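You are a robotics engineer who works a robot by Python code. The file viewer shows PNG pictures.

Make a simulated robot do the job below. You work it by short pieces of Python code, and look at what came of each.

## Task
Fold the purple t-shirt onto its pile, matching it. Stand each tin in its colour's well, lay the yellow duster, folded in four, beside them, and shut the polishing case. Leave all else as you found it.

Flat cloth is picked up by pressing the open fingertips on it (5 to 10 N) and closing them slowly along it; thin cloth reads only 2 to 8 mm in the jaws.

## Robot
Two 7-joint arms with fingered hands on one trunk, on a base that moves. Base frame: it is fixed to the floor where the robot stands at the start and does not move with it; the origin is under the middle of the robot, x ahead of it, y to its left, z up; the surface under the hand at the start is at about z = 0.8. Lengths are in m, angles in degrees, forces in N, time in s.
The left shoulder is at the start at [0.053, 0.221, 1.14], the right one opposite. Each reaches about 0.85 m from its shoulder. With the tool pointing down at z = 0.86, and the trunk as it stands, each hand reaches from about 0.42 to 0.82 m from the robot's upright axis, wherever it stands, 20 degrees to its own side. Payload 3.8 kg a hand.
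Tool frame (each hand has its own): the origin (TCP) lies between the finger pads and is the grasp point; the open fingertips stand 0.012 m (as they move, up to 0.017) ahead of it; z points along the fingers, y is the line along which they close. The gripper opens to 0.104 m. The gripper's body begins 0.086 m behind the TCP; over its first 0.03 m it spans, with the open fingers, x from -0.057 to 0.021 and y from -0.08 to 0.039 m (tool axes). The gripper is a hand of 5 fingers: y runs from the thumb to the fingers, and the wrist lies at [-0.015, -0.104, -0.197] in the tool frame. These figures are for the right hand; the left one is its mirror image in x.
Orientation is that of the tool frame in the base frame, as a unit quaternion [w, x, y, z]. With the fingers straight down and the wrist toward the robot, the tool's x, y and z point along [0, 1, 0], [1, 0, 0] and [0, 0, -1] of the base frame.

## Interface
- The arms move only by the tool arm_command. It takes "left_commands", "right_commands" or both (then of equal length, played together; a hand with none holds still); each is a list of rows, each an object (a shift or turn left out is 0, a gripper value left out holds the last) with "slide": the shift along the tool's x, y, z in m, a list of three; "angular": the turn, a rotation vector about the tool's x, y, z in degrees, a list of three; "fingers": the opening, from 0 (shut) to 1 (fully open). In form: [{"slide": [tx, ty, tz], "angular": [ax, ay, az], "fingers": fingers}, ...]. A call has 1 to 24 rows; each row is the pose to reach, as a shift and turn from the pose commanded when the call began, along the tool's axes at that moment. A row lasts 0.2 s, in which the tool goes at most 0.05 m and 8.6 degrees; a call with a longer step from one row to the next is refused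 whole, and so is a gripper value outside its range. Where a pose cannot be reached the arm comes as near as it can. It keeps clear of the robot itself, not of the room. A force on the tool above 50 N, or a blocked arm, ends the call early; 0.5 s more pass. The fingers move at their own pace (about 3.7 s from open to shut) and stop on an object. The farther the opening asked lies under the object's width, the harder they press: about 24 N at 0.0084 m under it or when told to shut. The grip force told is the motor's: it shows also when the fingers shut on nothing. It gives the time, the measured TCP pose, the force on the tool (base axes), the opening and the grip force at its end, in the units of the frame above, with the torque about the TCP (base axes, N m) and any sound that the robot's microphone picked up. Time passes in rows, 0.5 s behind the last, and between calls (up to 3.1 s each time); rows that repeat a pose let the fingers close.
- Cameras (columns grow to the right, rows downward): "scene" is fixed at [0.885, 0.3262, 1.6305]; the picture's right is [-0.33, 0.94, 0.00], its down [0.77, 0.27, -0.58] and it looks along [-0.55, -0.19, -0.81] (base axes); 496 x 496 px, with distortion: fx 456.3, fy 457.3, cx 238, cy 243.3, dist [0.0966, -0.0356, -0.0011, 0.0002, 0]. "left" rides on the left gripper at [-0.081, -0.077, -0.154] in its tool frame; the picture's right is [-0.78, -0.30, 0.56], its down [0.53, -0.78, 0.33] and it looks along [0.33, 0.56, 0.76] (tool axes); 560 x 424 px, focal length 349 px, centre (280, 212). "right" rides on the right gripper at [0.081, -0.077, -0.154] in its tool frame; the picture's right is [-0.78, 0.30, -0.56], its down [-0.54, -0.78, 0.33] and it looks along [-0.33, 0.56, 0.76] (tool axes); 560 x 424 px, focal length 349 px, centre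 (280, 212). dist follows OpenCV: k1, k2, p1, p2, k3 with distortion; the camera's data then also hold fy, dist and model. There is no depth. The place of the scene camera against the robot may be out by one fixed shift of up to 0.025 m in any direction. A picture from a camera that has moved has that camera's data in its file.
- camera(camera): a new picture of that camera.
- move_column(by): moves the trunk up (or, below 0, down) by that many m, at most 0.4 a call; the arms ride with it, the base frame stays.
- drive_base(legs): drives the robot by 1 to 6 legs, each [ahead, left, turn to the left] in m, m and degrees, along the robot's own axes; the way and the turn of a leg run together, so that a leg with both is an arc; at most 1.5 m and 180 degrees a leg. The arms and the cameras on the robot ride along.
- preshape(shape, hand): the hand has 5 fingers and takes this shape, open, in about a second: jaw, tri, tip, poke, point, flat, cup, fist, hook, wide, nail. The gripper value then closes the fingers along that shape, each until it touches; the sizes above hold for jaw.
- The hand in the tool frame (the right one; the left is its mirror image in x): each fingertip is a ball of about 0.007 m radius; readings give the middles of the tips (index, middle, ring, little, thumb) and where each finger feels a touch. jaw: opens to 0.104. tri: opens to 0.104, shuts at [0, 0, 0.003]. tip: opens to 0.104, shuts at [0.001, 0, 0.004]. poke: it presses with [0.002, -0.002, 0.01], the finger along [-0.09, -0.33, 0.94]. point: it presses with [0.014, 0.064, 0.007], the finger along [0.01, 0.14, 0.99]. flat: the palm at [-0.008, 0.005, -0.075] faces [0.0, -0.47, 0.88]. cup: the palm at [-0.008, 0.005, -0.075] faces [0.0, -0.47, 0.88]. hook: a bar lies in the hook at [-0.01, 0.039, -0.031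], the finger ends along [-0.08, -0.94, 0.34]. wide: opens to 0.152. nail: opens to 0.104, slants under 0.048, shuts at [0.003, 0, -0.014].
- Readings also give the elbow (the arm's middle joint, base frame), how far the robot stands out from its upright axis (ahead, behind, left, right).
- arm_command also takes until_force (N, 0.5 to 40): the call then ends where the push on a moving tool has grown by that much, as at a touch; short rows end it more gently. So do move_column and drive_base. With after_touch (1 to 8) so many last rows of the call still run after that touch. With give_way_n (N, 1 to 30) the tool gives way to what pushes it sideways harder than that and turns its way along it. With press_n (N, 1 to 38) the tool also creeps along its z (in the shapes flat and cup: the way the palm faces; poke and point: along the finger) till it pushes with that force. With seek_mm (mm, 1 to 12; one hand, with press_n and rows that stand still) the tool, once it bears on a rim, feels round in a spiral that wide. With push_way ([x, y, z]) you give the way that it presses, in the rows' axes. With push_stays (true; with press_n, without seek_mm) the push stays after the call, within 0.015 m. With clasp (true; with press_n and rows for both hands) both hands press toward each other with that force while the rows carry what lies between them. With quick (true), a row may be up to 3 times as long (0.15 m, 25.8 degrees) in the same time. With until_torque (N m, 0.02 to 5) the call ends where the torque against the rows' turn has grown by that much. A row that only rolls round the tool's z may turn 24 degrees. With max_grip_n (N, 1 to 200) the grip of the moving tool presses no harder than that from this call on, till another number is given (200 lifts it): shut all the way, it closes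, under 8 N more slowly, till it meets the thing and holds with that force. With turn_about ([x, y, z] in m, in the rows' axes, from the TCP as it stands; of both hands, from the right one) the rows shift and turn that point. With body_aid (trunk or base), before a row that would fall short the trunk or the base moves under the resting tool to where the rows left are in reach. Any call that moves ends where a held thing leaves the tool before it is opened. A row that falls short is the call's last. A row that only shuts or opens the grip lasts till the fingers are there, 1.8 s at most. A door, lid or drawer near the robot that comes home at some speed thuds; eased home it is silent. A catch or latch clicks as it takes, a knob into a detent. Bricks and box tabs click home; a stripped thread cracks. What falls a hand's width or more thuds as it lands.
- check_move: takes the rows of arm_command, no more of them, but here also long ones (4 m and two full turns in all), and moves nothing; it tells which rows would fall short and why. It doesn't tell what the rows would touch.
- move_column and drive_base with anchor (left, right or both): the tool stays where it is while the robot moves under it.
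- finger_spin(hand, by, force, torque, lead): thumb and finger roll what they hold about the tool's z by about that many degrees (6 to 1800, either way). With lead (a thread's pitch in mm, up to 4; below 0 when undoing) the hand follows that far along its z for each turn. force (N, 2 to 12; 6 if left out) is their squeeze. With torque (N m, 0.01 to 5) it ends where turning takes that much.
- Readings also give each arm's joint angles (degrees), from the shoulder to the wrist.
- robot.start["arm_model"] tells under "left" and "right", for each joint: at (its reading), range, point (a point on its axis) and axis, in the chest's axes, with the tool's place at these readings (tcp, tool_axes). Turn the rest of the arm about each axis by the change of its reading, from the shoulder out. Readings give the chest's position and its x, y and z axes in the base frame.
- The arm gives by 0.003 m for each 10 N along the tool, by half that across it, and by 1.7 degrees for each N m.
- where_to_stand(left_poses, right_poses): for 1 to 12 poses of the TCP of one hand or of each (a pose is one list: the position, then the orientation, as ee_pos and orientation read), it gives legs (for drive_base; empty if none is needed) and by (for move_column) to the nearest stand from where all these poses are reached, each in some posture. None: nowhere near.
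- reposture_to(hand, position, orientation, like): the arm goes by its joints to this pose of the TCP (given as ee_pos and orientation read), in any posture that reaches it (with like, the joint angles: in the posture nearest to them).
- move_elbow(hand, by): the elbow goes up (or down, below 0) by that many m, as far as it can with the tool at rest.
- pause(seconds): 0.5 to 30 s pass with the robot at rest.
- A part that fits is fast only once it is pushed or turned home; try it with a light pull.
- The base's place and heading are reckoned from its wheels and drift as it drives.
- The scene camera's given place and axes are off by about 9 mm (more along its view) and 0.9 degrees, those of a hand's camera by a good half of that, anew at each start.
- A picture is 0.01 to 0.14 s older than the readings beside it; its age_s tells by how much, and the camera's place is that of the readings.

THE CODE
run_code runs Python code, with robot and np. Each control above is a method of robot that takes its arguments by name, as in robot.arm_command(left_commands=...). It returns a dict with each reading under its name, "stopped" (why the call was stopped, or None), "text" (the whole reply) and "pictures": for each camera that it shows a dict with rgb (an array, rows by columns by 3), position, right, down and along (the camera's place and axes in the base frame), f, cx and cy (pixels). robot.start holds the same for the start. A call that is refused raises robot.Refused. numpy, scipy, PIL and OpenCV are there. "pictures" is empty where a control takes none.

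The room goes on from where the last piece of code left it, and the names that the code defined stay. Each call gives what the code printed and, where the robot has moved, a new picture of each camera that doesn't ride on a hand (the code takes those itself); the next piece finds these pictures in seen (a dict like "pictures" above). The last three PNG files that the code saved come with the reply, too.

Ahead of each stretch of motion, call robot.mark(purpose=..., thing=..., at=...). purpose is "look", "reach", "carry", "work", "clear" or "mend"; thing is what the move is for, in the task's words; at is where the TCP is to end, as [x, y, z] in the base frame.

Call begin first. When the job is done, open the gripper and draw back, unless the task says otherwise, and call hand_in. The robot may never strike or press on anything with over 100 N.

Request:
begin()

```text
The code runs in /workdir/runs/start0.
time_s: 0.0
left_ee_pos: [0.4164, 0.2467, 1.0469]
left_orientation: [0.002, 0.705, 0.709, 0.002]
left_force: [0.0, 0.0, 0.0]
left_moment: [0.0, 0.0, 0.0]
left_gripper_width: 0.1037
left_finger_force: 0.1
left_shape: jaw
left_fingertips: [[-0.0064, 0.0576, 0.0026], [0.0111, 0.0596, 0.0046], [0.0265, 0.0594, 0.0], [0.0423, 0.0569, -0.0191], [-0.0006, -0.0585, 0.0031]]
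left_joint angles: [45.4, 61.5, -9.3, 137.7, 63.4, -104.6, 46.7]
left_elbow: [0.1619, 0.4761, 1.0429]
right_ee_pos: [0.5599, -0.1577, 0.9886]
right_orientation: [-0.001, 0.707, 0.707, 0.002]
right_force: [0.0, 0.0, 0.0]
right_moment: [0.0, 0.0, 0.0]
right_gripper_width: 0.1037
right_finger_force: 0.0
right_shape: jaw
right_fingertips: [[0.0056, 0.0585, 0.0031], [-0.0114, 0.0586, 0.0044], [-0.028, 0.0596, -0.0004], [-0.0428, 0.0574, -0.0196], [-0.0005, -0.0596, 0.0015]]
right_joint angles: [62.0, 36.2, -37.8, 109.4, 38.9, -98.0, 42.1]
right_elbow: [0.2649, -0.3791, 1.0129]
trunk travel left (down, up): [-0.219, 0.238]
robot x, y, heading: [-0.0003, -0.0021, 0.1]
stands out: [0.64, 0.32, 0.56, 0.46]
chest position: [0.0132, -0.0002, 1.1458]
chest axes: [[0.9889, 0.0, -0.1485], [0.0, 1.0, 0.0], [0.1485, 0.0, 0.9889]]
at 0 s; pictures: scene
```

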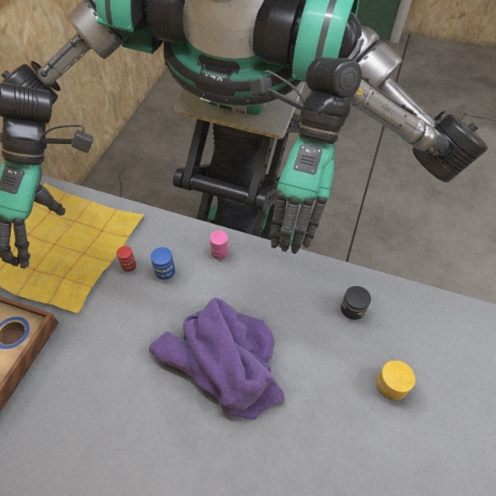

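```python
from PIL import Image
import json
print(robot.start.keys())
for k,v in robot.start.items():
    if k not in ('pictures','text'): print(k, v)
P={}
for c in ['scene','left','right']:
    r=robot.camera(camera=c)
    p=r['pictures'][c]; P[c]=p
    print(c,{k:v for k,v in p.items() if k!='rgb'})
    Image.fromarray(p['rgb']).resize((p['rgb'].shape[1]*2,p['rgb'].shape[0]*2),Image.LANCZOS).save(f'{c}0.png')
```

```text
dict_keys(['stopped', 'text', 'time_s', 'left_ee_pos', 'left_orientation', 'left_force', 'left_moment', 'left_gripper_width', 'left_finger_force', 'left_shape', 'left_fingertips', 'left_joint angles', 'left_elbow', 'right_ee_pos', 'right_orientation', 'right_force', 'right_moment', 'right_gripper_width', 'right_finger_force', 'right_shape', 'right_fingertips', 'right_joint angles', 'right_elbow', 'trunk travel left (down, up)', 'robot x, y, heading', 'stands out', 'chest position', 'chest axes', 'pictures', 'arm_model'])
stopped None
time_s 0.0
left_ee_pos [0.4164, 0.2467, 1.0469]
left_orientation [0.002, 0.705, 0.709, 0.002]
left_force [0.0, 0.0, 0.0]
left_moment [0.0, 0.0, 0.0]
left_gripper_width 0.1037
left_finger_force 0.1
left_shape jaw
left_fingertips [[-0.0064, 0.0576, 0.0026], [0.0111, 0.0596, 0.0046], [0.0265, 0.0594, 0.0], [0.0423, 0.0569, -0.0191], [-0.0006, -0.0585, 0.0031]]
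left_joint angles [45.4, 61.5, -9.3, 137.7, 63.4, -104.6, 46.7]
left_elbow [0.1619, 0.4761, 1.0429]
right_ee_pos [0.5599, -0.1577, 0.9886]
right_orientation [-0.001, 0.707, 0.707, 0.002]
right_force [0.0, 0.0, 0.0]
right_moment [0.0, 0.0, 0.0]
right_gripper_width 0.1037
right_finger_force 0.0
right_shape jaw
right_fingertips [[0.0056, 0.0585, 0.0031], [-0.0114, 0.0586, 0.0044], [-0.028, 0.0596, -0.0004], [-0.0428, 0.0574, -0.0196], [-0.0005, -0.0596, 0.0015]]
right_joint angles [62.0, 36.2, -37.8, 109.4, 38.9, -98.0, 42.1]
right_elbow [0.2649, -0.3791, 1.0129]
trunk travel left (down, up) [-0.219, 0.238]
robot x, y, heading [-0.0003, -0.0021, 0.1]
stands out [0.64, 0.32, 0.56, 0.46]
chest position [0.0132, -0.0002, 1.1458]
chest axes [[0.9889, 0.0, -0.1485], [0.0, 1.0, 0.0], [0.1485, 0.0, 0.9889]]
arm_model {'left': {'at': [45.4, 61.53, -9.28, 137.67, 63.4, -104.65, 46.69], 'range': [[-66.0, 170.0], [-23.0, 147.0], [-147.0, 147.0], [2.0, 144.0], [-164.0, 164.0], [-115.0, 115.0], [-172.0, 172.0]], 'point': [[0.0397, 0.152, 0.0002], [0.0397, 0.2211, 0.0002], [0.0694, 0.2981, -0.0291], [0.1623, 0.4755, -0.0796], [0.2162, 0.4177, -0.0045], [0.2794, 0.2612, 0.1413], [0.3189, 0.2613, 0.103]], 'axis': [[0.0, -1.0, 0.0], [0.702, 0.0, 0.7121], [-0.3395, -0.8791, 0.3346], [0.5046, -0.4704, -0.7239], [-0.2835, 0.7017, -0.6536], [-0.5032, -0.6891, -0.5215], [-0.7181, -0.0024, 0.6959]], 'slides': [False, False, False, False, False, False, False], 'tcp': [0.4132, 0.2465, -0.0374], 'tool_axes': [[-0.0046, 1.0, -0.0014], [0.988, 0.0048, 0.1547], [0.1547, -0.0007, -0.988]]}, 'right': {'at': [62.04, 36.19, -37.76, 109.44, 38.92, -97.99, 42.11], 'range': [[-66.0, 170.0], [-23.0, 147.0], [-147.0, 147.0], [2.0, 144.0], [-164.0, 164.0], [-115.0, 115.0], [-172.0, 172.0]], 'point': [[0.0397, -0.1521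, 0.0002], [0.0397, -0.2211, 0.0002], [0.1021, -0.2729, -0.0329], [0.2683, -0.379, -0.0946], [0.3383, -0.321, -0.0344], [0.4306, -0.1733, 0.1049], [0.4699, -0.1731, 0.0665]], 'axis': [[0.0, -1.0, 0.0], [-0.4687, 0.0, -0.8834], [0.7129, -0.5905, -0.3783], [-0.1253, -0.638, 0.7597], [0.4134, 0.6625, 0.6246], [0.4691, -0.7429, 0.4775], [0.7153, 0.0026, -0.6988]], 'slides': [False, False, False, False, False, False, False], 'tcp': [0.5635, -0.1576, -0.0743], 'tool_axes': [[-0.0007, 1.0, 0.003], [0.9886, 0.0002, 0.1507], [0.1507, 0.003, -0.9886]]}}
scene {'position': array([0.885 , 0.3262, 1.6305]), 'right': array([-0.3341,  0.9425,  0.    ]), 'down': array([ 0.7681,  0.2723, -0.5795]), 'along': array([-0.5462, -0.1936, -0.8149]), 'f': 456.3, 'cx': 238.0, 'cy': 243.3, 'fy': 457.3, 'dist': array([ 0.0966, -0.0356, -0.0011,  0.0002,  0.    ]), 'model': 'radial', 'age_s': 0.053}
left {'position': array([0.3385, 0.1651, 1.2005]), 'right': array([-0.2892, -0.7778, -0.558 ]), 'down': array([-0.7772,  0.5311, -0.3376]), 'along': array([ 0.5589,  0.3361, -0.7581]), 'f': 348.7, 'cx': 280.0, 'cy': 212.0, 'age_s': 0.018}
right {'position': array([ 0.4827, -0.0773,  1.1407]), 'right': array([ 0.2948, -0.7778,  0.5551]), 'down': array([-0.776 , -0.5338, -0.3359]), 'along': array([ 0.5575, -0.3318, -0.761 ]), 'f': 348.7, 'cx': 280.0, 'cy': 212.0, 'age_s': 0.047}
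at 0 s; pictures: scene0.png, left0.png, right0.png
```

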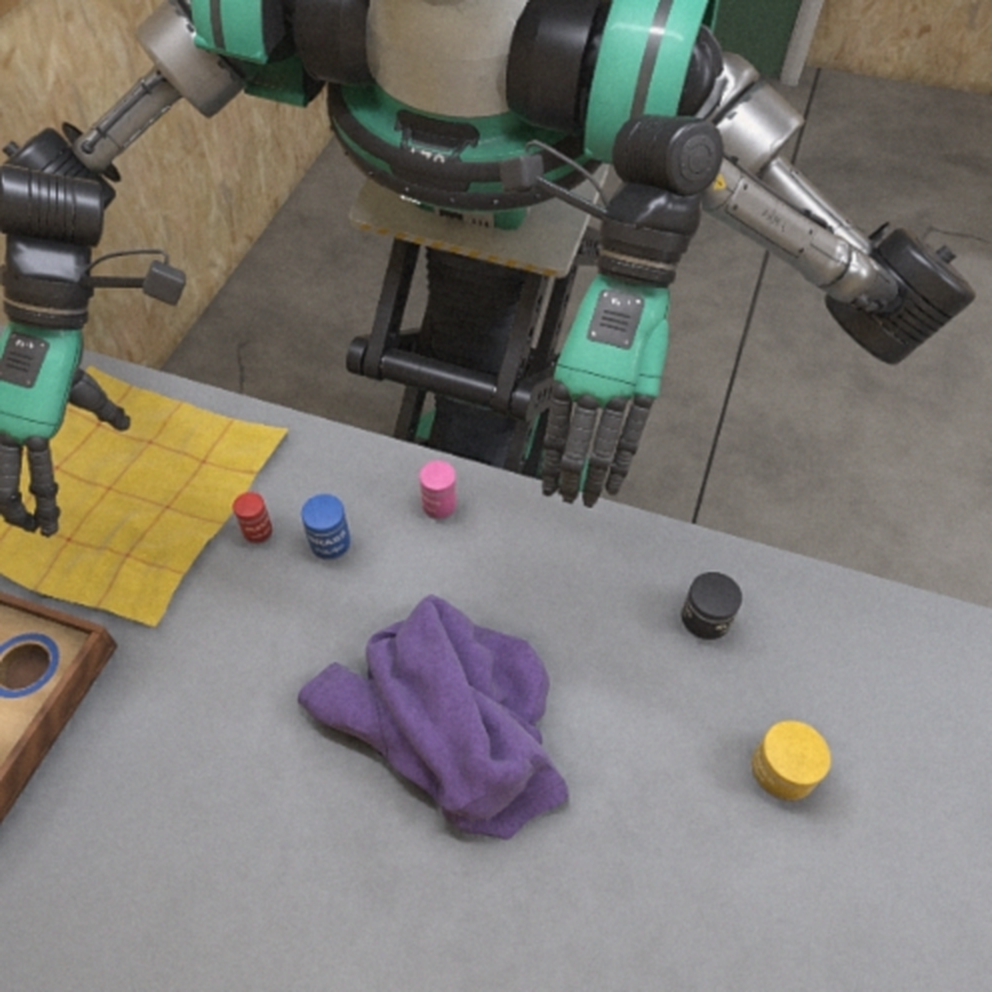

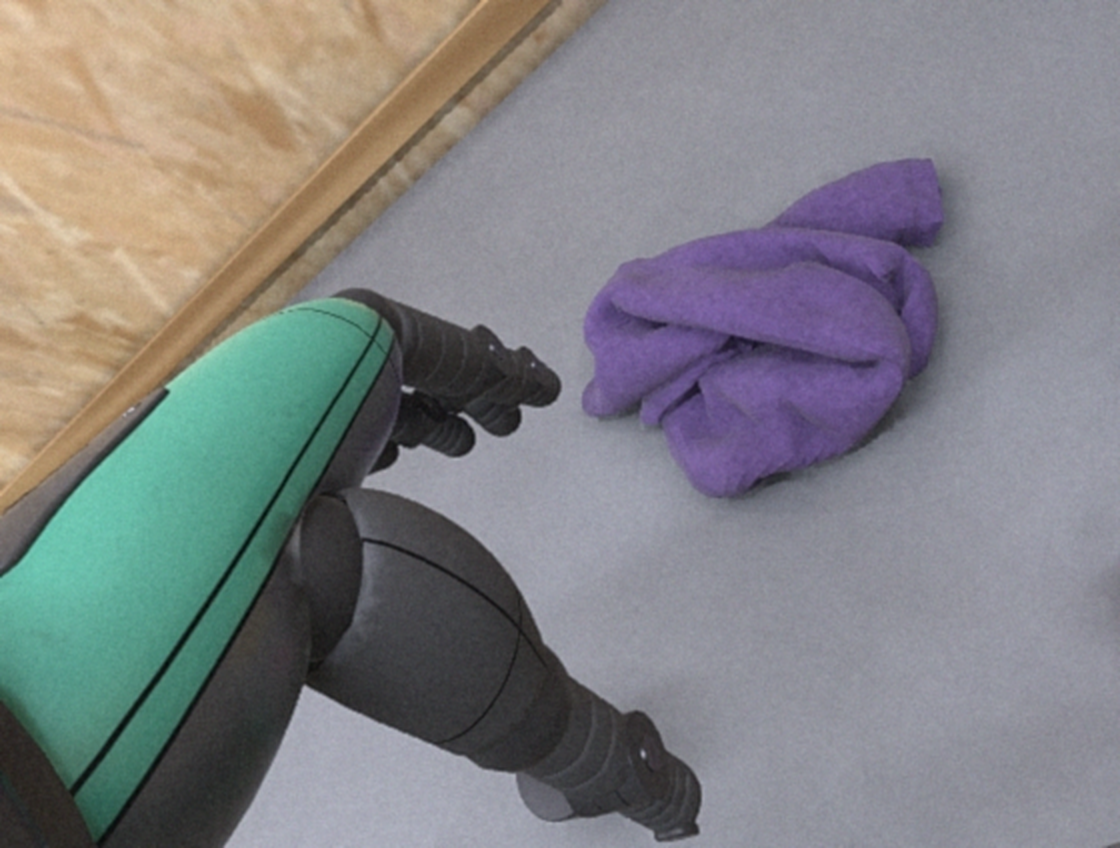

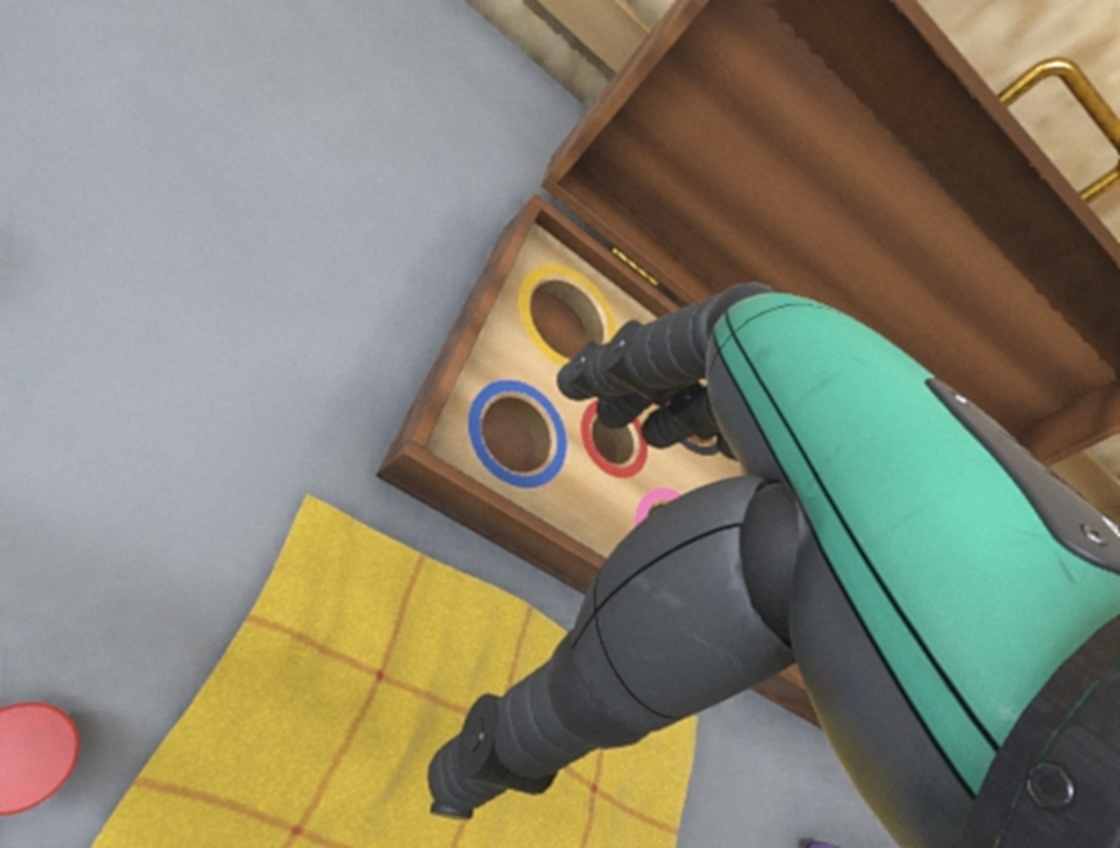

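```python
import cv2
from PIL import ImageDraw
from scipy.spatial.transform import Rotation as Rot
def proj(p, X):
    X=np.asarray(X,float); d=X-np.asarray(p['position'])
    x=d@np.asarray(p['right']); y=d@np.asarray(p['down']); z=d@np.asarray(p['along'])
    x=x/z; y=y/z
    if 'dist' in p:
        k1,k2,p1,p2,k3=p['dist']; r2=x*x+y*y
        f=1+k1*r2+k2*r2**2+k3*r2**3
        x,y=x*f+2*p1*x*y+p2*(r2+2*x*x), y*f+p1*(r2+2*y*y)+2*p2*x*y
        z=np.where(r2>1.2,-1,z)
    u=p['f']*x+p['cx']; v=p.get('fy',p['f'])*y+p['cy']
    u=np.where(z>0,u,-1e4); v=np.where(z>0,v,-1e4)
    return np.stack([u,v],-1)
def ray(p,u,v):
    if 'dist' in p:
        K=np.array([[p['f'],0,p['cx']],[0,p.get('fy',p['f']),p['cy']],[0,0,1]])
        x,y=cv2.undistortPoints(np.array([[[u,v]]],float),K,np.array(p['dist'],float))[0,0]
    else:
        x=(u-p['cx'])/p['f']; y=(v-p['cy'])/p['f']
    d=x*np.asarray(p['right'])+y*np.asarray(p['down'])+np.asarray(p['along'])
    return d/np.linalg.norm(d)
def back(p,u,v,z=0.8):
    d=ray(p,u,v); o=np.asarray(p['position'])
    return o+d*(z-o[2])/d[2]
def tri(obs):
    A=np.zeros((3,3)); b=np.zeros(3)
    for p,u,v in obs:
        d=ray(p,u,v); M=np.eye(3)-np.outer(d,d); A+=M; b+=M@np.asarray(p['position'])
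    X=np.linalg.solve(A,b)
    return X,[np.round(proj(p,X)-np.array([u,v]),1) for p,u,v in obs]
def ortho(p,x0,x1,y0,y1,z=0.8,s=1000,grid=0.05,name=None):
    # picture: up = +x, left = +y
    H=int((x1-x0)*s); W=int((y1-y0)*s)
    xs=x1-(np.arange(H)+.5)/s; ys=y1-(np.arange(W)+.5)/s
    XX,YY=np.meshgrid(xs,ys,indexing='ij')
    uv=proj(p,np.stack([XX,YY,np.full_like(XX,z)],-1)).astype(np.float32)
    im=cv2.remap(p['rgb'],uv[...,0],uv[...,1],cv2.INTER_CUBIC)
    I=Image.fromarray(im)
    if grid:
        D=ImageDraw.Draw(I,'RGBA')
        for x in np.arange(np.ceil(x0/grid)*grid,x1,grid):
            r=(x1-x)*s; D.line([(0,r),(W,r)],fill=(255,255,255,70)); D.text((2,r),f'{x:.2f}',fill=(0,255,255,255))
        for y in np.arange(np.ceil(y0/grid)*grid,y1,grid):
            c=(y1-y)*s; D.line([(c,0),(c,H)],fill=(255,255,255,70)); D.text((c,2),f'{y:.2f}',fill=(0,255,255,255))
    if name: I.save(name)
    return I
ortho(P['scene'],0.25,1.05,-0.45,0.8,name='o_scene.png')
ortho(P['right'],0.3,1.1,-0.8,0.2,name='o_right.png')
ortho(P['left'],0.3,1.1,-0.2,0.8,name='o_left.png')
```

```text
at 0 s; pictures: o_scene.png, o_right.png, o_left.png
```

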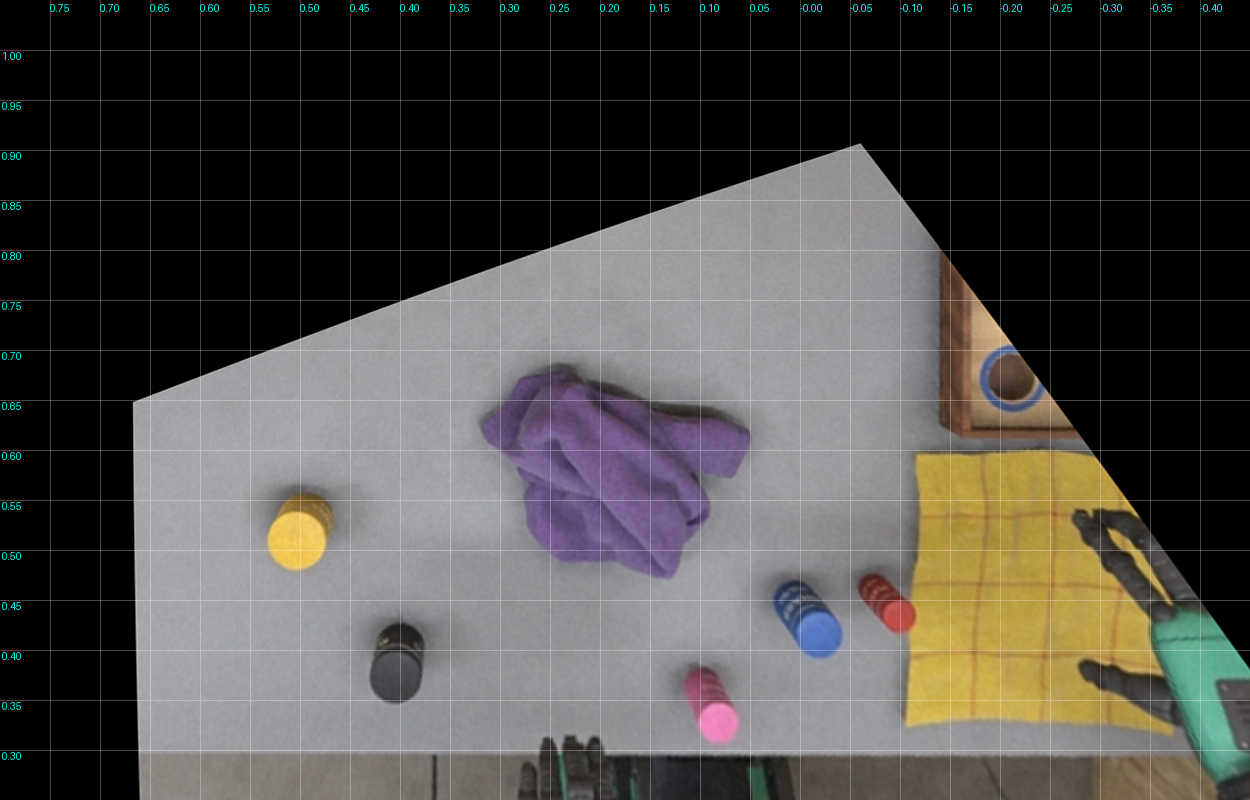

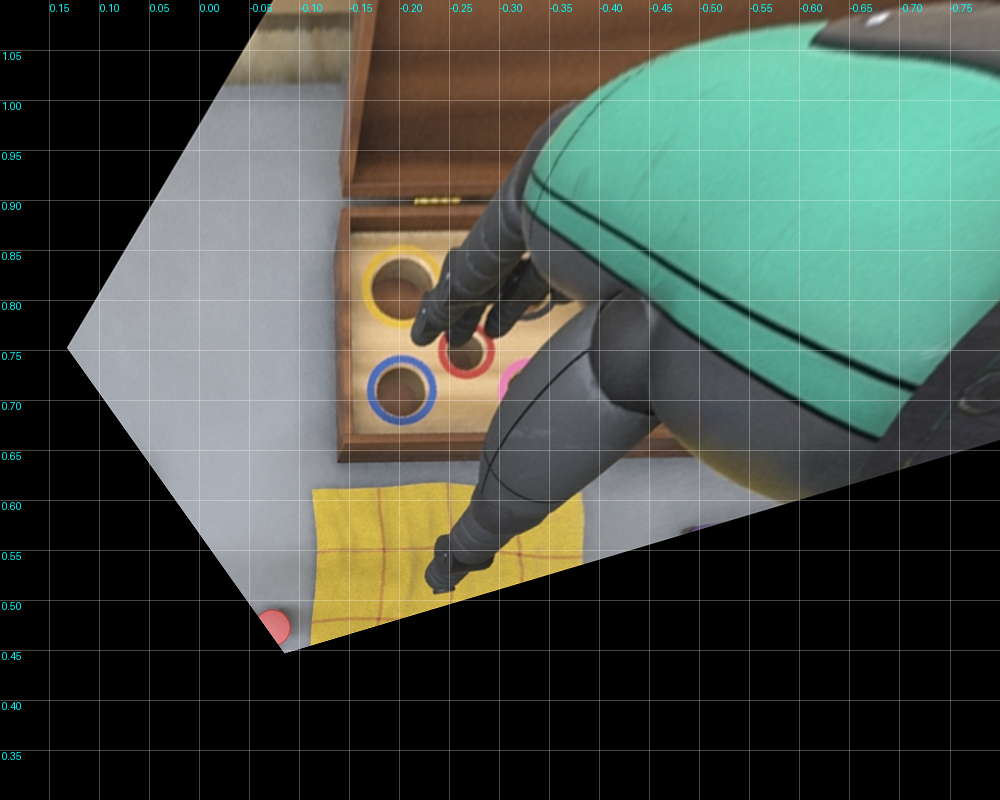

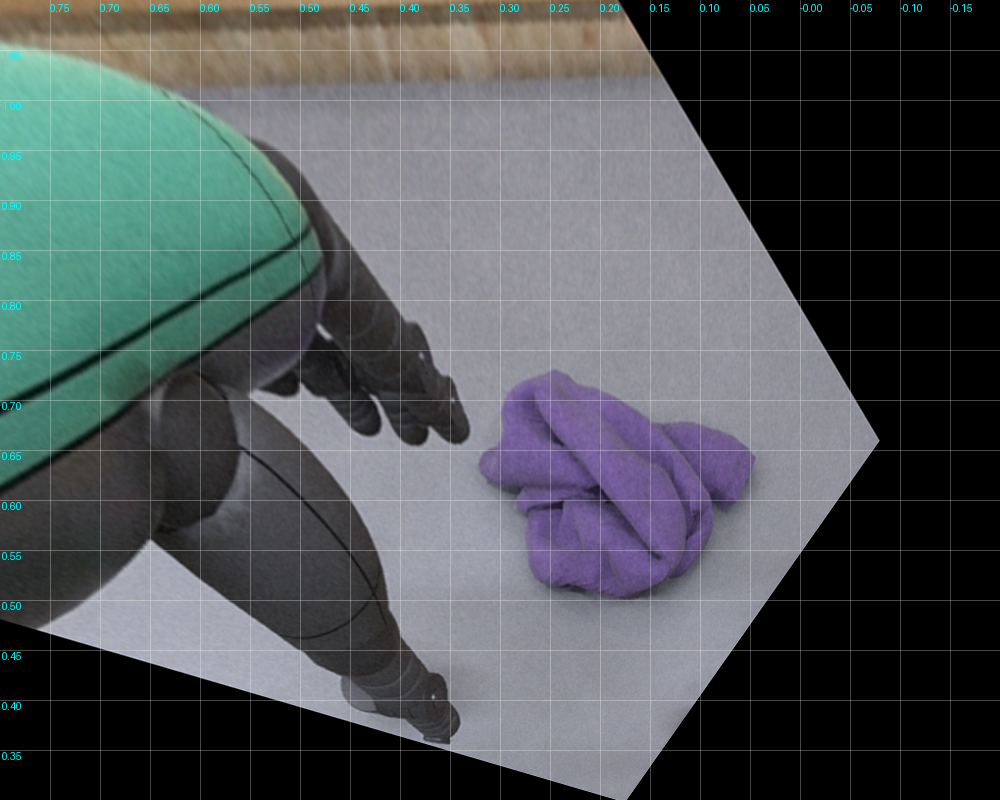

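```python
import pickle
from scipy.spatial.transform import Slerp
def q2R(q): return Rot.from_quat([q[1],q[2],q[3],q[0]])
def R2q(R):
    q=R.as_quat(); return [float(q[3]),float(q[0]),float(q[1]),float(q[2])]
R0=Rot.from_matrix(np.array([[0,1,0],[1,0,0],[0,0,-1]],float).T)
def ori(yaw=0,pitch=0,roll=0):
    # yaw about base z; pitch>0: fingers swing toward tool +y (forward); roll about tool y
    return Rot.from_euler('z',yaw,degrees=True)*R0*Rot.from_euler('x',-pitch,degrees=True)*Rot.from_euler('y',roll,degrees=True)
S={'last':robot.start}
CMD={}
def sync(r,hands=('left','right')):
    S['last']=r
    for h in hands: CMD[h]=(np.array(r[h+'_ee_pos'],float),q2R(r[h+'_orientation']))
sync(robot.start)
FING={'left':1.0,'right':1.0}
def brief(r):
    print('t',r['time_s'],'stopped',r['stopped'])
    for h in ('left','right'):
        R=q2R(r[h+'_orientation']).as_matrix()
        print(' ',h,r[h+'_ee_pos'],'y',np.round(R[:,1],2),'z',np.round(R[:,2],2),'F',r[h+'_force'],'w',r[h+'_gripper_width'],'g',r[h+'_finger_force'],'J',r[h+'_joint angles'])
    ex=[k for k in r if k not in robot.start and k not in('pictures',)]
    for k in ex: print(' ',k,r[k])
def row(h,p,R,f=None):
    p0,Rc=CMD[h]
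    d={'slide':[float(x) for x in Rc.inv().apply(np.asarray(p)-p0)],'angular':[float(x) for x in np.degrees((Rc.inv()*R).as_rotvec())]}
    if f is not None: d['fingers']=float(np.clip(f,0,1))
    return d
def check(left=None,right=None):
    kw={}
    if left: kw['left_commands']=[row('left',*w[:2]) for w in left]
    if right: kw['right_commands']=[row('right',*w[:2]) for w in right]
    r=robot.check_move(**kw); print(r['text']); return r
CAMT={}
for h in ('left','right'):
    p,R=CMD[h]; c=P[h]
    CAMT[h]={'position':R.inv().apply(c['position']-p),**{k:R.inv().apply(c[k]) for k in('right','down','along')}}
print(CAMT)
def campose(h,p,R):
    c=CAMT[h]
    return {'position':np.asarray(p)+R.apply(c['position']),**{k:R.apply(c[k]) for k in('right','down','along')},'f':348.7,'cx':280,'cy':212,'rgb':P[h]['rgb']}
for yaw,pos in [(-60,[0.42,-0.42,1.1]),(-45,[0.38,-0.45,1.12]),(-75,[0.45,-0.40,1.1])]:
    check(right=[(pos,ori(yaw))])
ortho(campose('right',[0.42,-0.42,1.1],ori(-60)),0.1,1.1,-1.1,0.0,s=600,grid=0.1,name='pred1.png')
ortho(campose('right',[0.38,-0.45,1.12],ori(-45)),0.1,1.1,-1.1,0.0,s=600,grid=0.1,name='pred2.png')
```

```text
{'left': {'position': array([-0.08116042, -0.07749016, -0.15403958]), 'right': array([-0.77614244, -0.29674819,  0.55634244]), 'down': array([ 0.535494  , -0.77608037,  0.333206  ]), 'along': array([0.33294471, 0.5564946 , 0.76125529])}, 'right': {'position': array([ 0.08104491, -0.07698503, -0.15186651]), 'right': array([-0.77543845,  0.29558718, -0.55797788]), 'down': array([-0.53521818, -0.77647273,  0.332534  ]), 'along': array([-0.33502781,  0.55642406,  0.76037301])}}
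every row is in reach
right fingertips at the last pose, as now bent (base frame): [[0.454, -0.467, 1.097], [0.44, -0.476, 1.096], [0.425, -0.485, 1.1], [0.411, -0.491, 1.119], [0.39, -0.369, 1.098]]
every row is in reach
right fingertips at the last pose, as now bent (base frame): [[0.425, -0.487, 1.117], [0.414, -0.499, 1.116], [0.402, -0.511, 1.12], [0.389, -0.52, 1.139], [0.338, -0.408, 1.118]]
every row is in reach
right fingertips at the last pose, as now bent (base frame): [[0.47, -0.454, 1.097], [0.454, -0.46, 1.096], [0.438, -0.464, 1.1], [0.423, -0.466, 1.119], [0.434, -0.343, 1.098]]
at 0 s; pictures: scene, pred1.png, pred2.png
```

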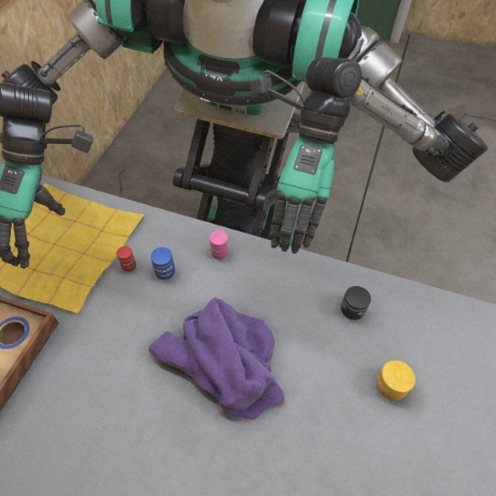

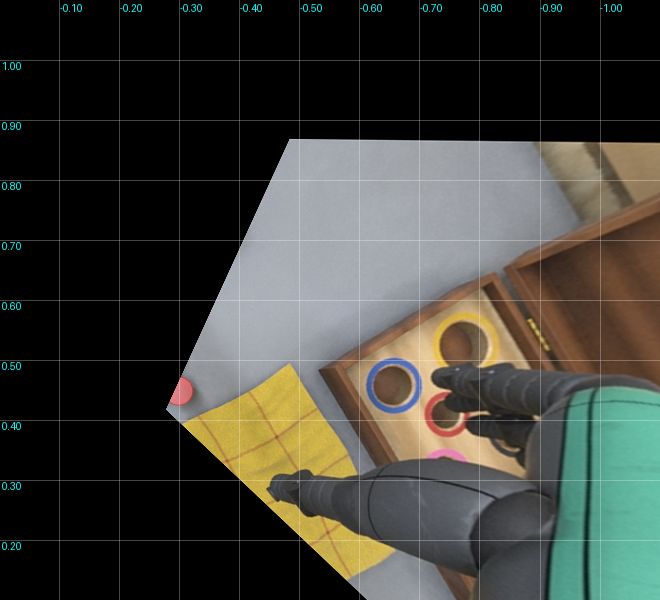

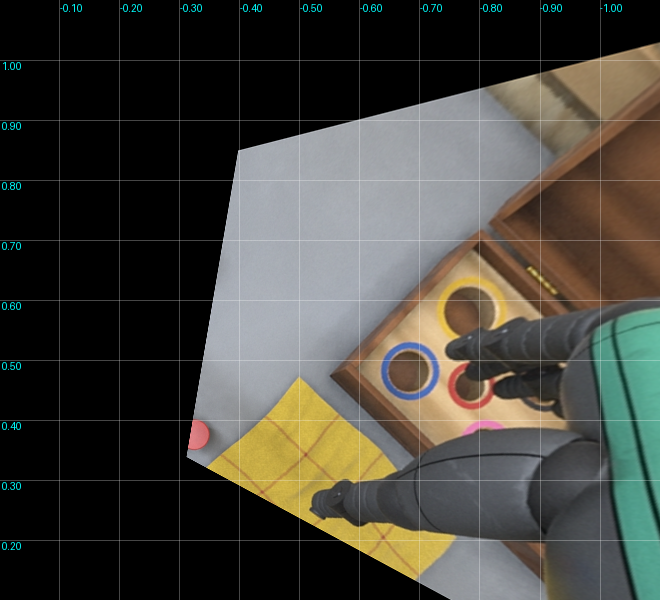

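```python
for uv in [(80,183),(120,125),(165,65)]: print(back(P['scene'],*uv,z=0))
for uv in [(410,33),(495,47)]: print(back(P['scene'],*uv,z=0))
def smooth(t): return t*t*(3-2*t)
def plan(h,wps,vmax=0.04,wmax=7.0,ease=True):
    """wps: list of (pos,R,fingers or None) -> dense param path function"""
    p0,Rc=CMD[h]; ps=[p0]+[np.asarray(w[0],float) for w in wps]
    Rs=[Rc]; fs=[FING[h]]
    for w in wps:
        Rs.append(w[1] if w[1] is not None else Rs[-1]); fs.append(w[2] if len(w)>2 and w[2] is not None else fs[-1])
    cost=[max(np.linalg.norm(ps[i+1]-ps[i])/vmax,np.degrees((Rs[i].inv()*Rs[i+1]).magnitude())/wmax,1e-3) for i in range(len(wps))]
    return ps,Rs,fs,np.array(cost)
def sample(ps,Rs,fs,ns):
    out=[]
    for i,n in enumerate(ns):
        sl=Slerp([0,1],Rot.concatenate([Rs[i],Rs[i+1]]))
        for k in range(1,n+1):
            t=k/n; out.append((ps[i]*(1-t)+ps[i+1]*t,sl(t),fs[i+1]))
    return out
def play(L=None,R=None,show=True,**kw):
    """dense rows (pos,R,f) for each hand, sent in calls of at most 24 rows"""
    n=len(L or R); ncall=int(np.ceil(n/24)); i=0
    for c in range(ncall):
        m=int(np.ceil((n-i)/(ncall-c))); a={}
        if L: a['left_commands']=[row('left',*w) for w in L[i:i+m]]
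        if R: a['right_commands']=[row('right',*w) for w in R[i:i+m]]
        r=robot.arm_command(**a,**kw); S['last']=r; i+=m
        for h,W in(('left',L),('right',R)):
            if not W: continue
            if W[i-1][2] is not None: FING[h]=W[i-1][2]
            pm=np.array(r[h+'_ee_pos']); Rm=q2R(r[h+'_orientation'])
            err=np.linalg.norm(pm-W[i-1][0])
            if r['stopped'] or 'press_n' in kw or 'give_way_n' in kw or 'body_aid' in kw or err>0.008:
                CMD[h]=(pm,Rm)
                if err>0.008 and not r['stopped'] and 'press_n' not in kw: print('!! off by',h,np.round(pm-W[i-1][0],4)); print(r['text'][:600])
            else: CMD[h]=(np.asarray(W[i-1][0],float),W[i-1][1])
        if r['stopped']: break
    if show: brief(r)
    return r
def go(left=None,right=None,vmax=0.04,wmax=7.0,dry=False,**kw):
    pl={h:plan(h,w,vmax,wmax) for h,w in(('left',left),('right',right)) if w}
    if len(pl)==2 and len(left)==len(right):
        c=np.maximum(pl['left'][3],pl['right'][3]); ns={h:[int(np.ceil(x)) for x in c] for h in pl}
    else:
        ns={h:[int(np.ceil(x)) for x in pl[h][3]] for h in pl}
    D={h:sample(*pl[h][:3],ns[h]) for h in pl}
    n=max(len(d) for d in D.values())
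    for h in D: D[h]+= [D[h][-1]]*(n-len(D[h]))
    if dry: return D
    return play(D.get('left'),D.get('right'),**kw)
PICS=[]
def cam(c,name=None,scale=2):
    p=robot.camera(camera=c)['pictures'][c]; PICS.append((c,S['last']['time_s'],p))
    if name: Image.fromarray(p['rgb']).resize((int(p['rgb'].shape[1]*scale),int(p['rgb'].shape[0]*scale)),Image.LANCZOS).save(name)
    return p
def crop(p,u0,v0,u1,v1,s,name):
    Image.fromarray(p['rgb'][v0:v1,u0:u1]).resize(((u1-u0)*s,(v1-v0)*s),Image.LANCZOS).save(name)
```

```text
[-0.28764774 -0.88952701  0.        ]
[-0.72126957 -0.90574202  0.        ]
[-1.28313208 -0.90186497  0.        ]
[-2.07983897  0.41390551  0.        ]
[-2.07387502  0.90724274  0.        ]
at 0 s; pictures: none, as the robot has not moved
```

```python
robot.mark(purpose='look',thing='pile of t-shirts',at=[0.41,-0.36,1.11])
r=go(right=[([0.41,-0.36,1.11],ori(-62))],wmax=6)
p=cam('right','r1.png'); P['pile1']=p
ortho(p,0.2,0.95,-0.95,-0.2,s=1400,name='o1.png')
```

```text
t 2.7 stopped None
  left [0.416, 0.2467, 1.0472] y [1.   0.01 0.01] z [ 0.01 -0.   -1.  ] F [-0.1, -0.3, 0.1] w 0.1037 g 0.0 J [45.2, 61.0, -9.0, 137.7, 63.1, -105.1, 46.4]
  right [0.4086, -0.3599, 1.1097] y [ 0.47 -0.88 -0.  ] z [-0.  0. -1.] F [0.3, -0.3, 0.4] w 0.1037 g 0.1 J [148.5, 75.7, -111.8, 124.5, 77.2, -115.2, 98.1]
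  right joints allow a turn about the tool's z of [50.0, -200.0]
at 3 s; pictures: scene, r1.png, o1.png
```

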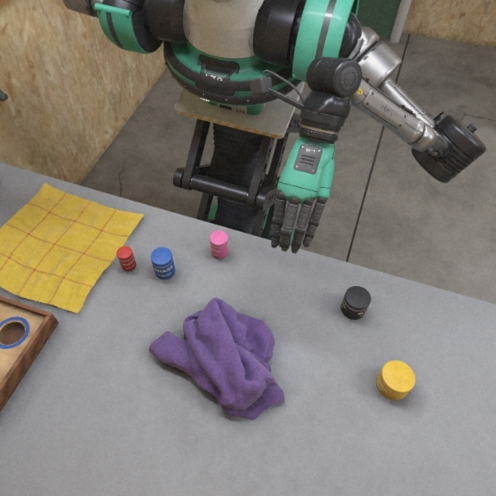

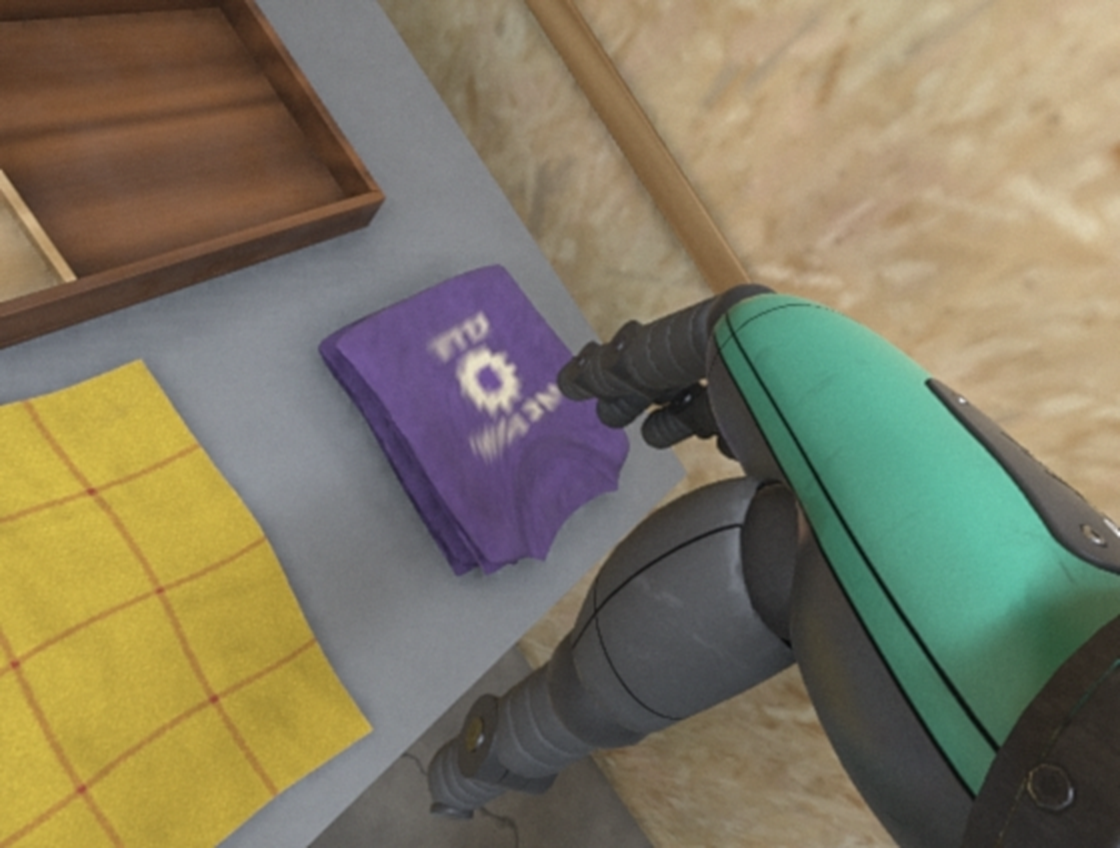

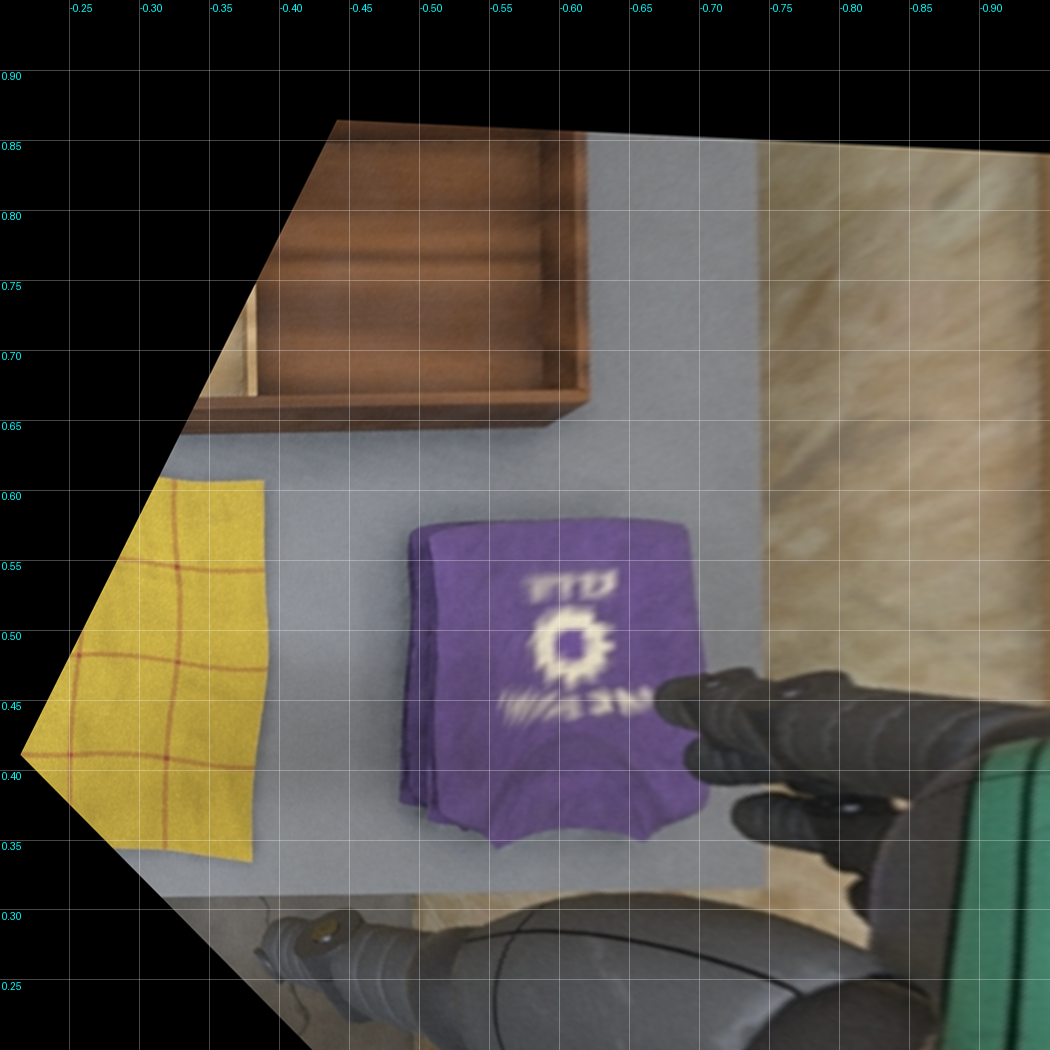

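```python
def avg(c,n=8):
    ps=[robot.camera(camera=c)['pictures'][c] for _ in range(n)]
    p=dict(ps[-1]); p['rgb']=np.clip(np.mean([q['rgb'].astype(float) for q in ps],0)+.5,0,255).astype(np.uint8)
    PICS.append((c,S['last']['time_s'],p)); return p
def enh(p,g=0.7,k=1.3):
    q=dict(p); x=(p['rgb']/255.)**g; m=cv2.GaussianBlur(x,(0,0),6); x=m+(x-m)*k*1.5
    q['rgb']=(np.clip(x,0,1)*255).astype(np.uint8); return q
p=avg('right'); P['pile1']=p
crop(enh(p),145,120,335,300,6,'a.png')
s=avg('scene'); P['s1']=s
crop(enh(s),135,285,300,430,7,'b.png')
l=avg('left'); P['l1']=l
crop(enh(l),280,65,485,260,6,'c.png')
```

```text
at 3 s; pictures: a.png, b.png, c.png
```

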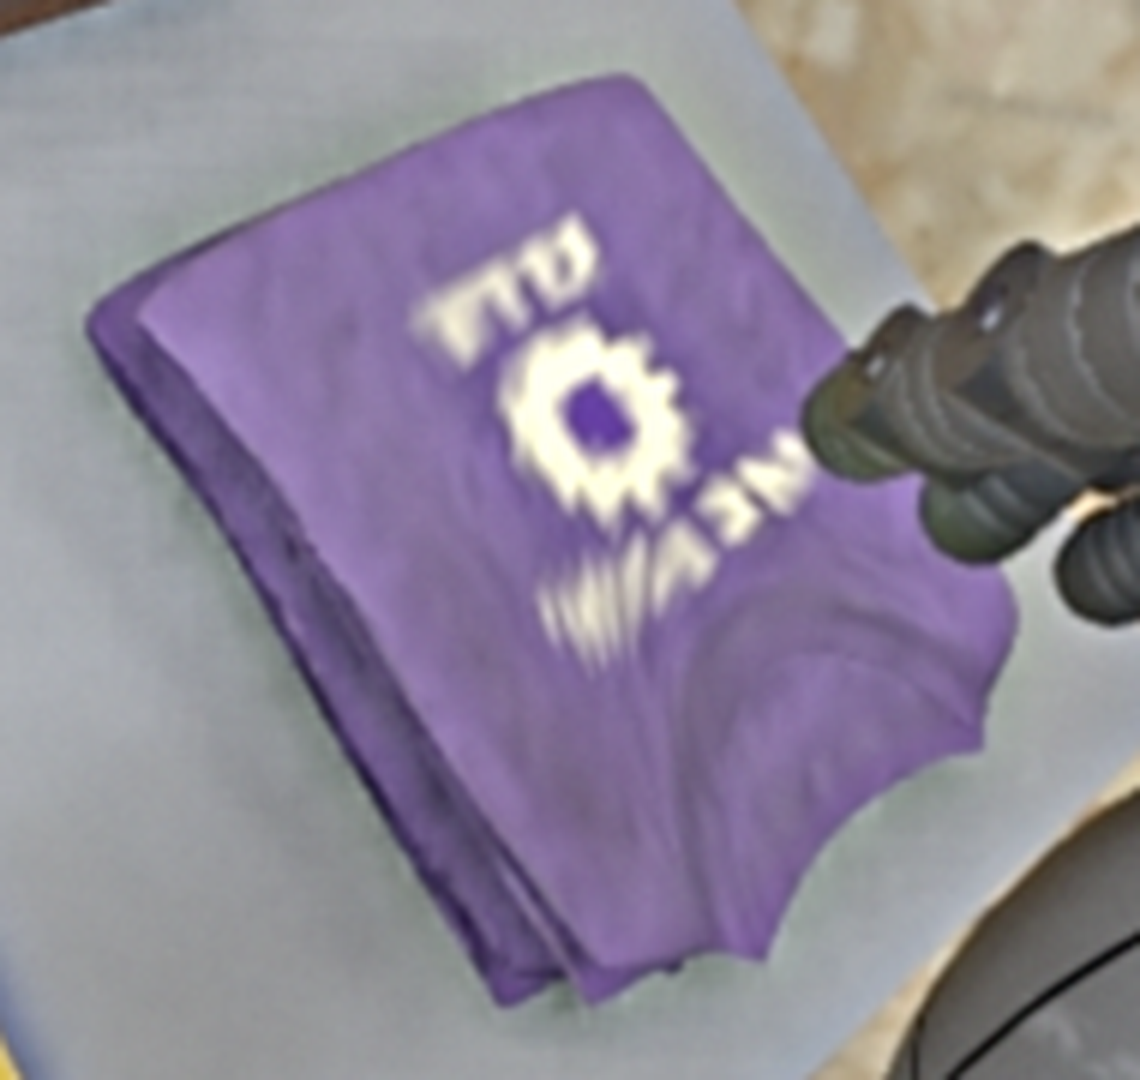

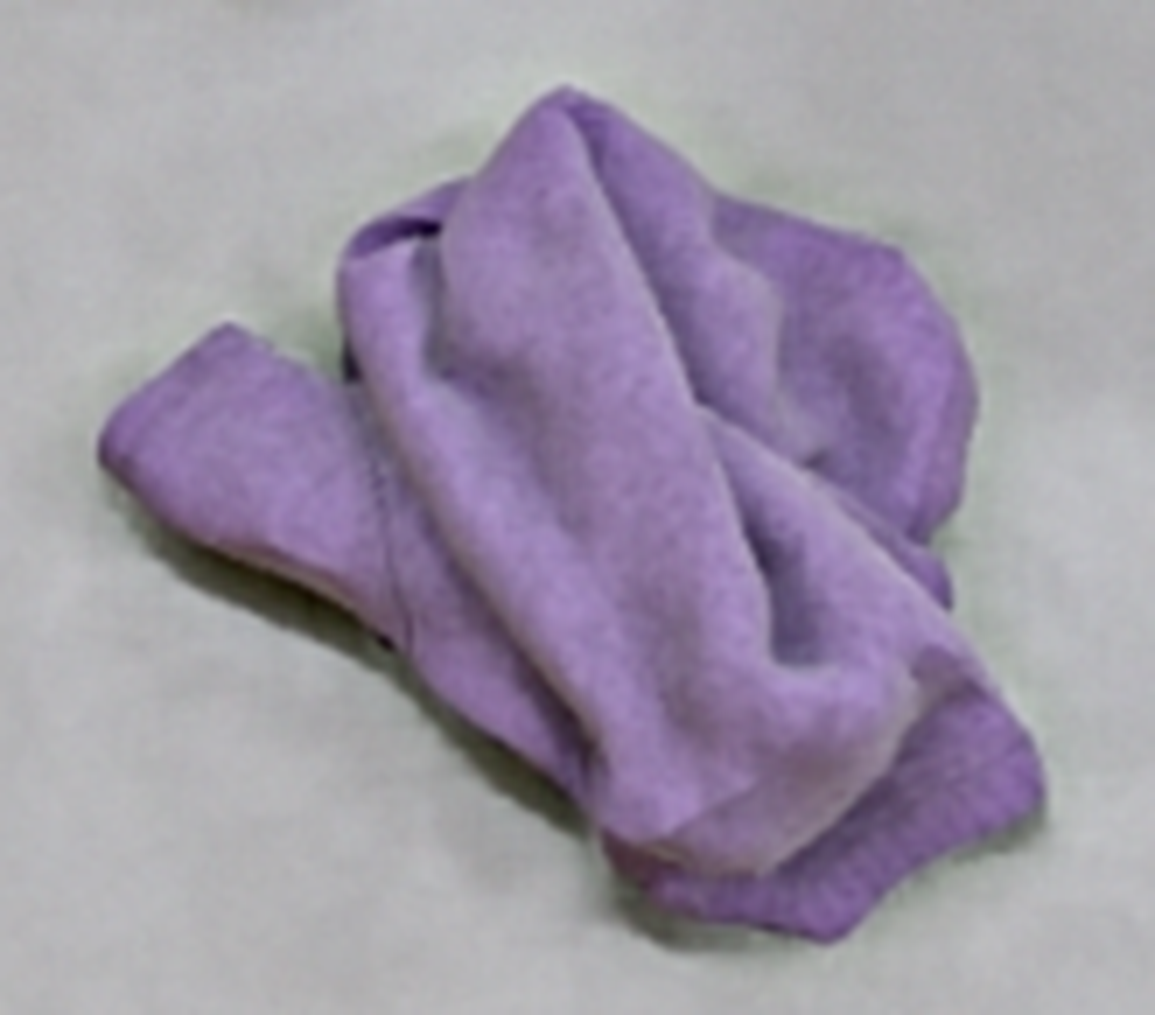

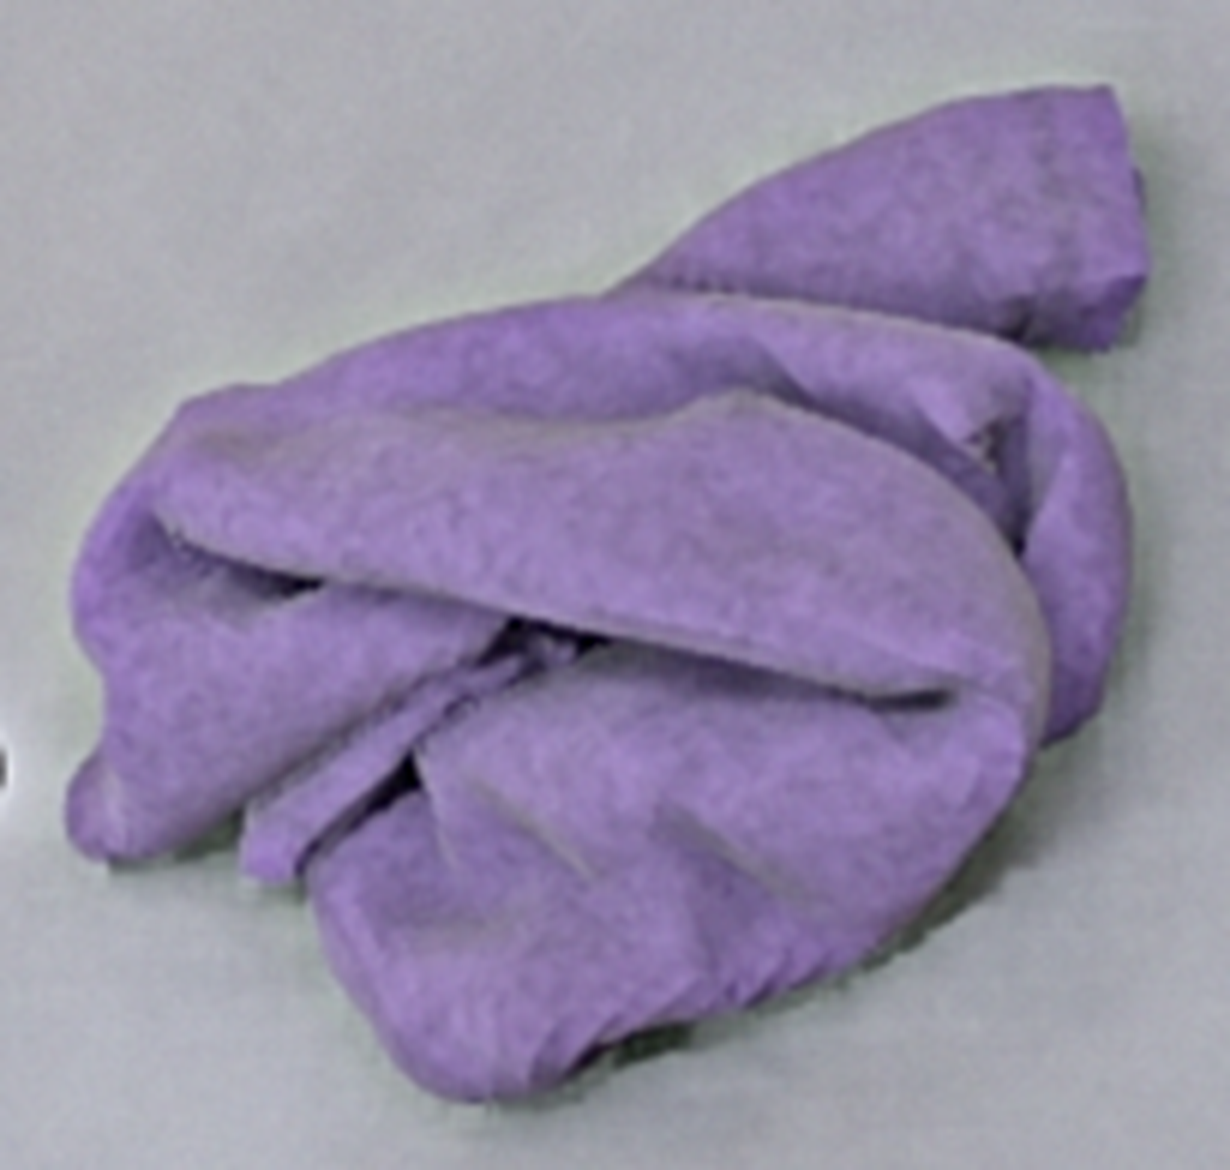

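```python
print(tri([(P['right'],594/2-.25,789/2-.25),(P['pile1'],91/2-.25,492/2-.25)]))
sc=P['s1']; 
def c2p(u,v,u0,v0,s): return (u0+(u+.5)/s-.5, v0+(v+.5)/s-.5)
for nm,a,b in [('cuff top',(100,450),(1110,88)),('cuff low',(230,325),(1135,290))]:
    a=c2p(*a,135,285,7); b=c2p(*b,280,65,6)
    print(nm,tri([(sc,*a),(P['l1'],*b)]),back(sc,*a,0.81),back(P['l1'],*b,0.81))
print('shoulder',back(sc,*c2p(410,650,135,285,7),0.81))
# duster corner, scene vs right cam
print(back(sc,158/2,626/2),back(P['right'],308/2,494/2))
ortho(enh(sc),0.42,0.76,0.0,0.36,z=0.81,s=2800,grid=0.02,name='a.png')
ortho(enh(P['l1']),0.42,0.76,0.0,0.36,z=0.81,s=2800,grid=0.02,name='b.png')
ortho(sc,0.28,0.66,-0.45,0.15,z=0.8,s=1800,grid=0.05,name='c.png')
```

```text
(array([ 0.54697881, -0.32811585,  0.78860251]), [array([-0.,  0.]), array([-0., -0.])])
cuff top (array([0.62428602, 0.05487333, 0.82234578]), [array([-1.7, -0.7]), array([-2.5,  2.4])]) [0.62055492 0.05440855 0.81      ] [0.63454629 0.0475667  0.81      ]
cuff low (array([0.58138953, 0.0745027 , 0.82370774]), [array([-0.8, -0.3]), array([-1.4,  1.2])]) [0.57630593 0.07206552 0.81      ] [0.59066292 0.06936606 0.81      ]
shoulder [0.6430298  0.15412434 0.81      ]
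[ 0.59462251 -0.11285044  0.8       ] [ 0.61041148 -0.11301222  0.8       ]
at 3 s; pictures: a.png, b.png, c.png
```

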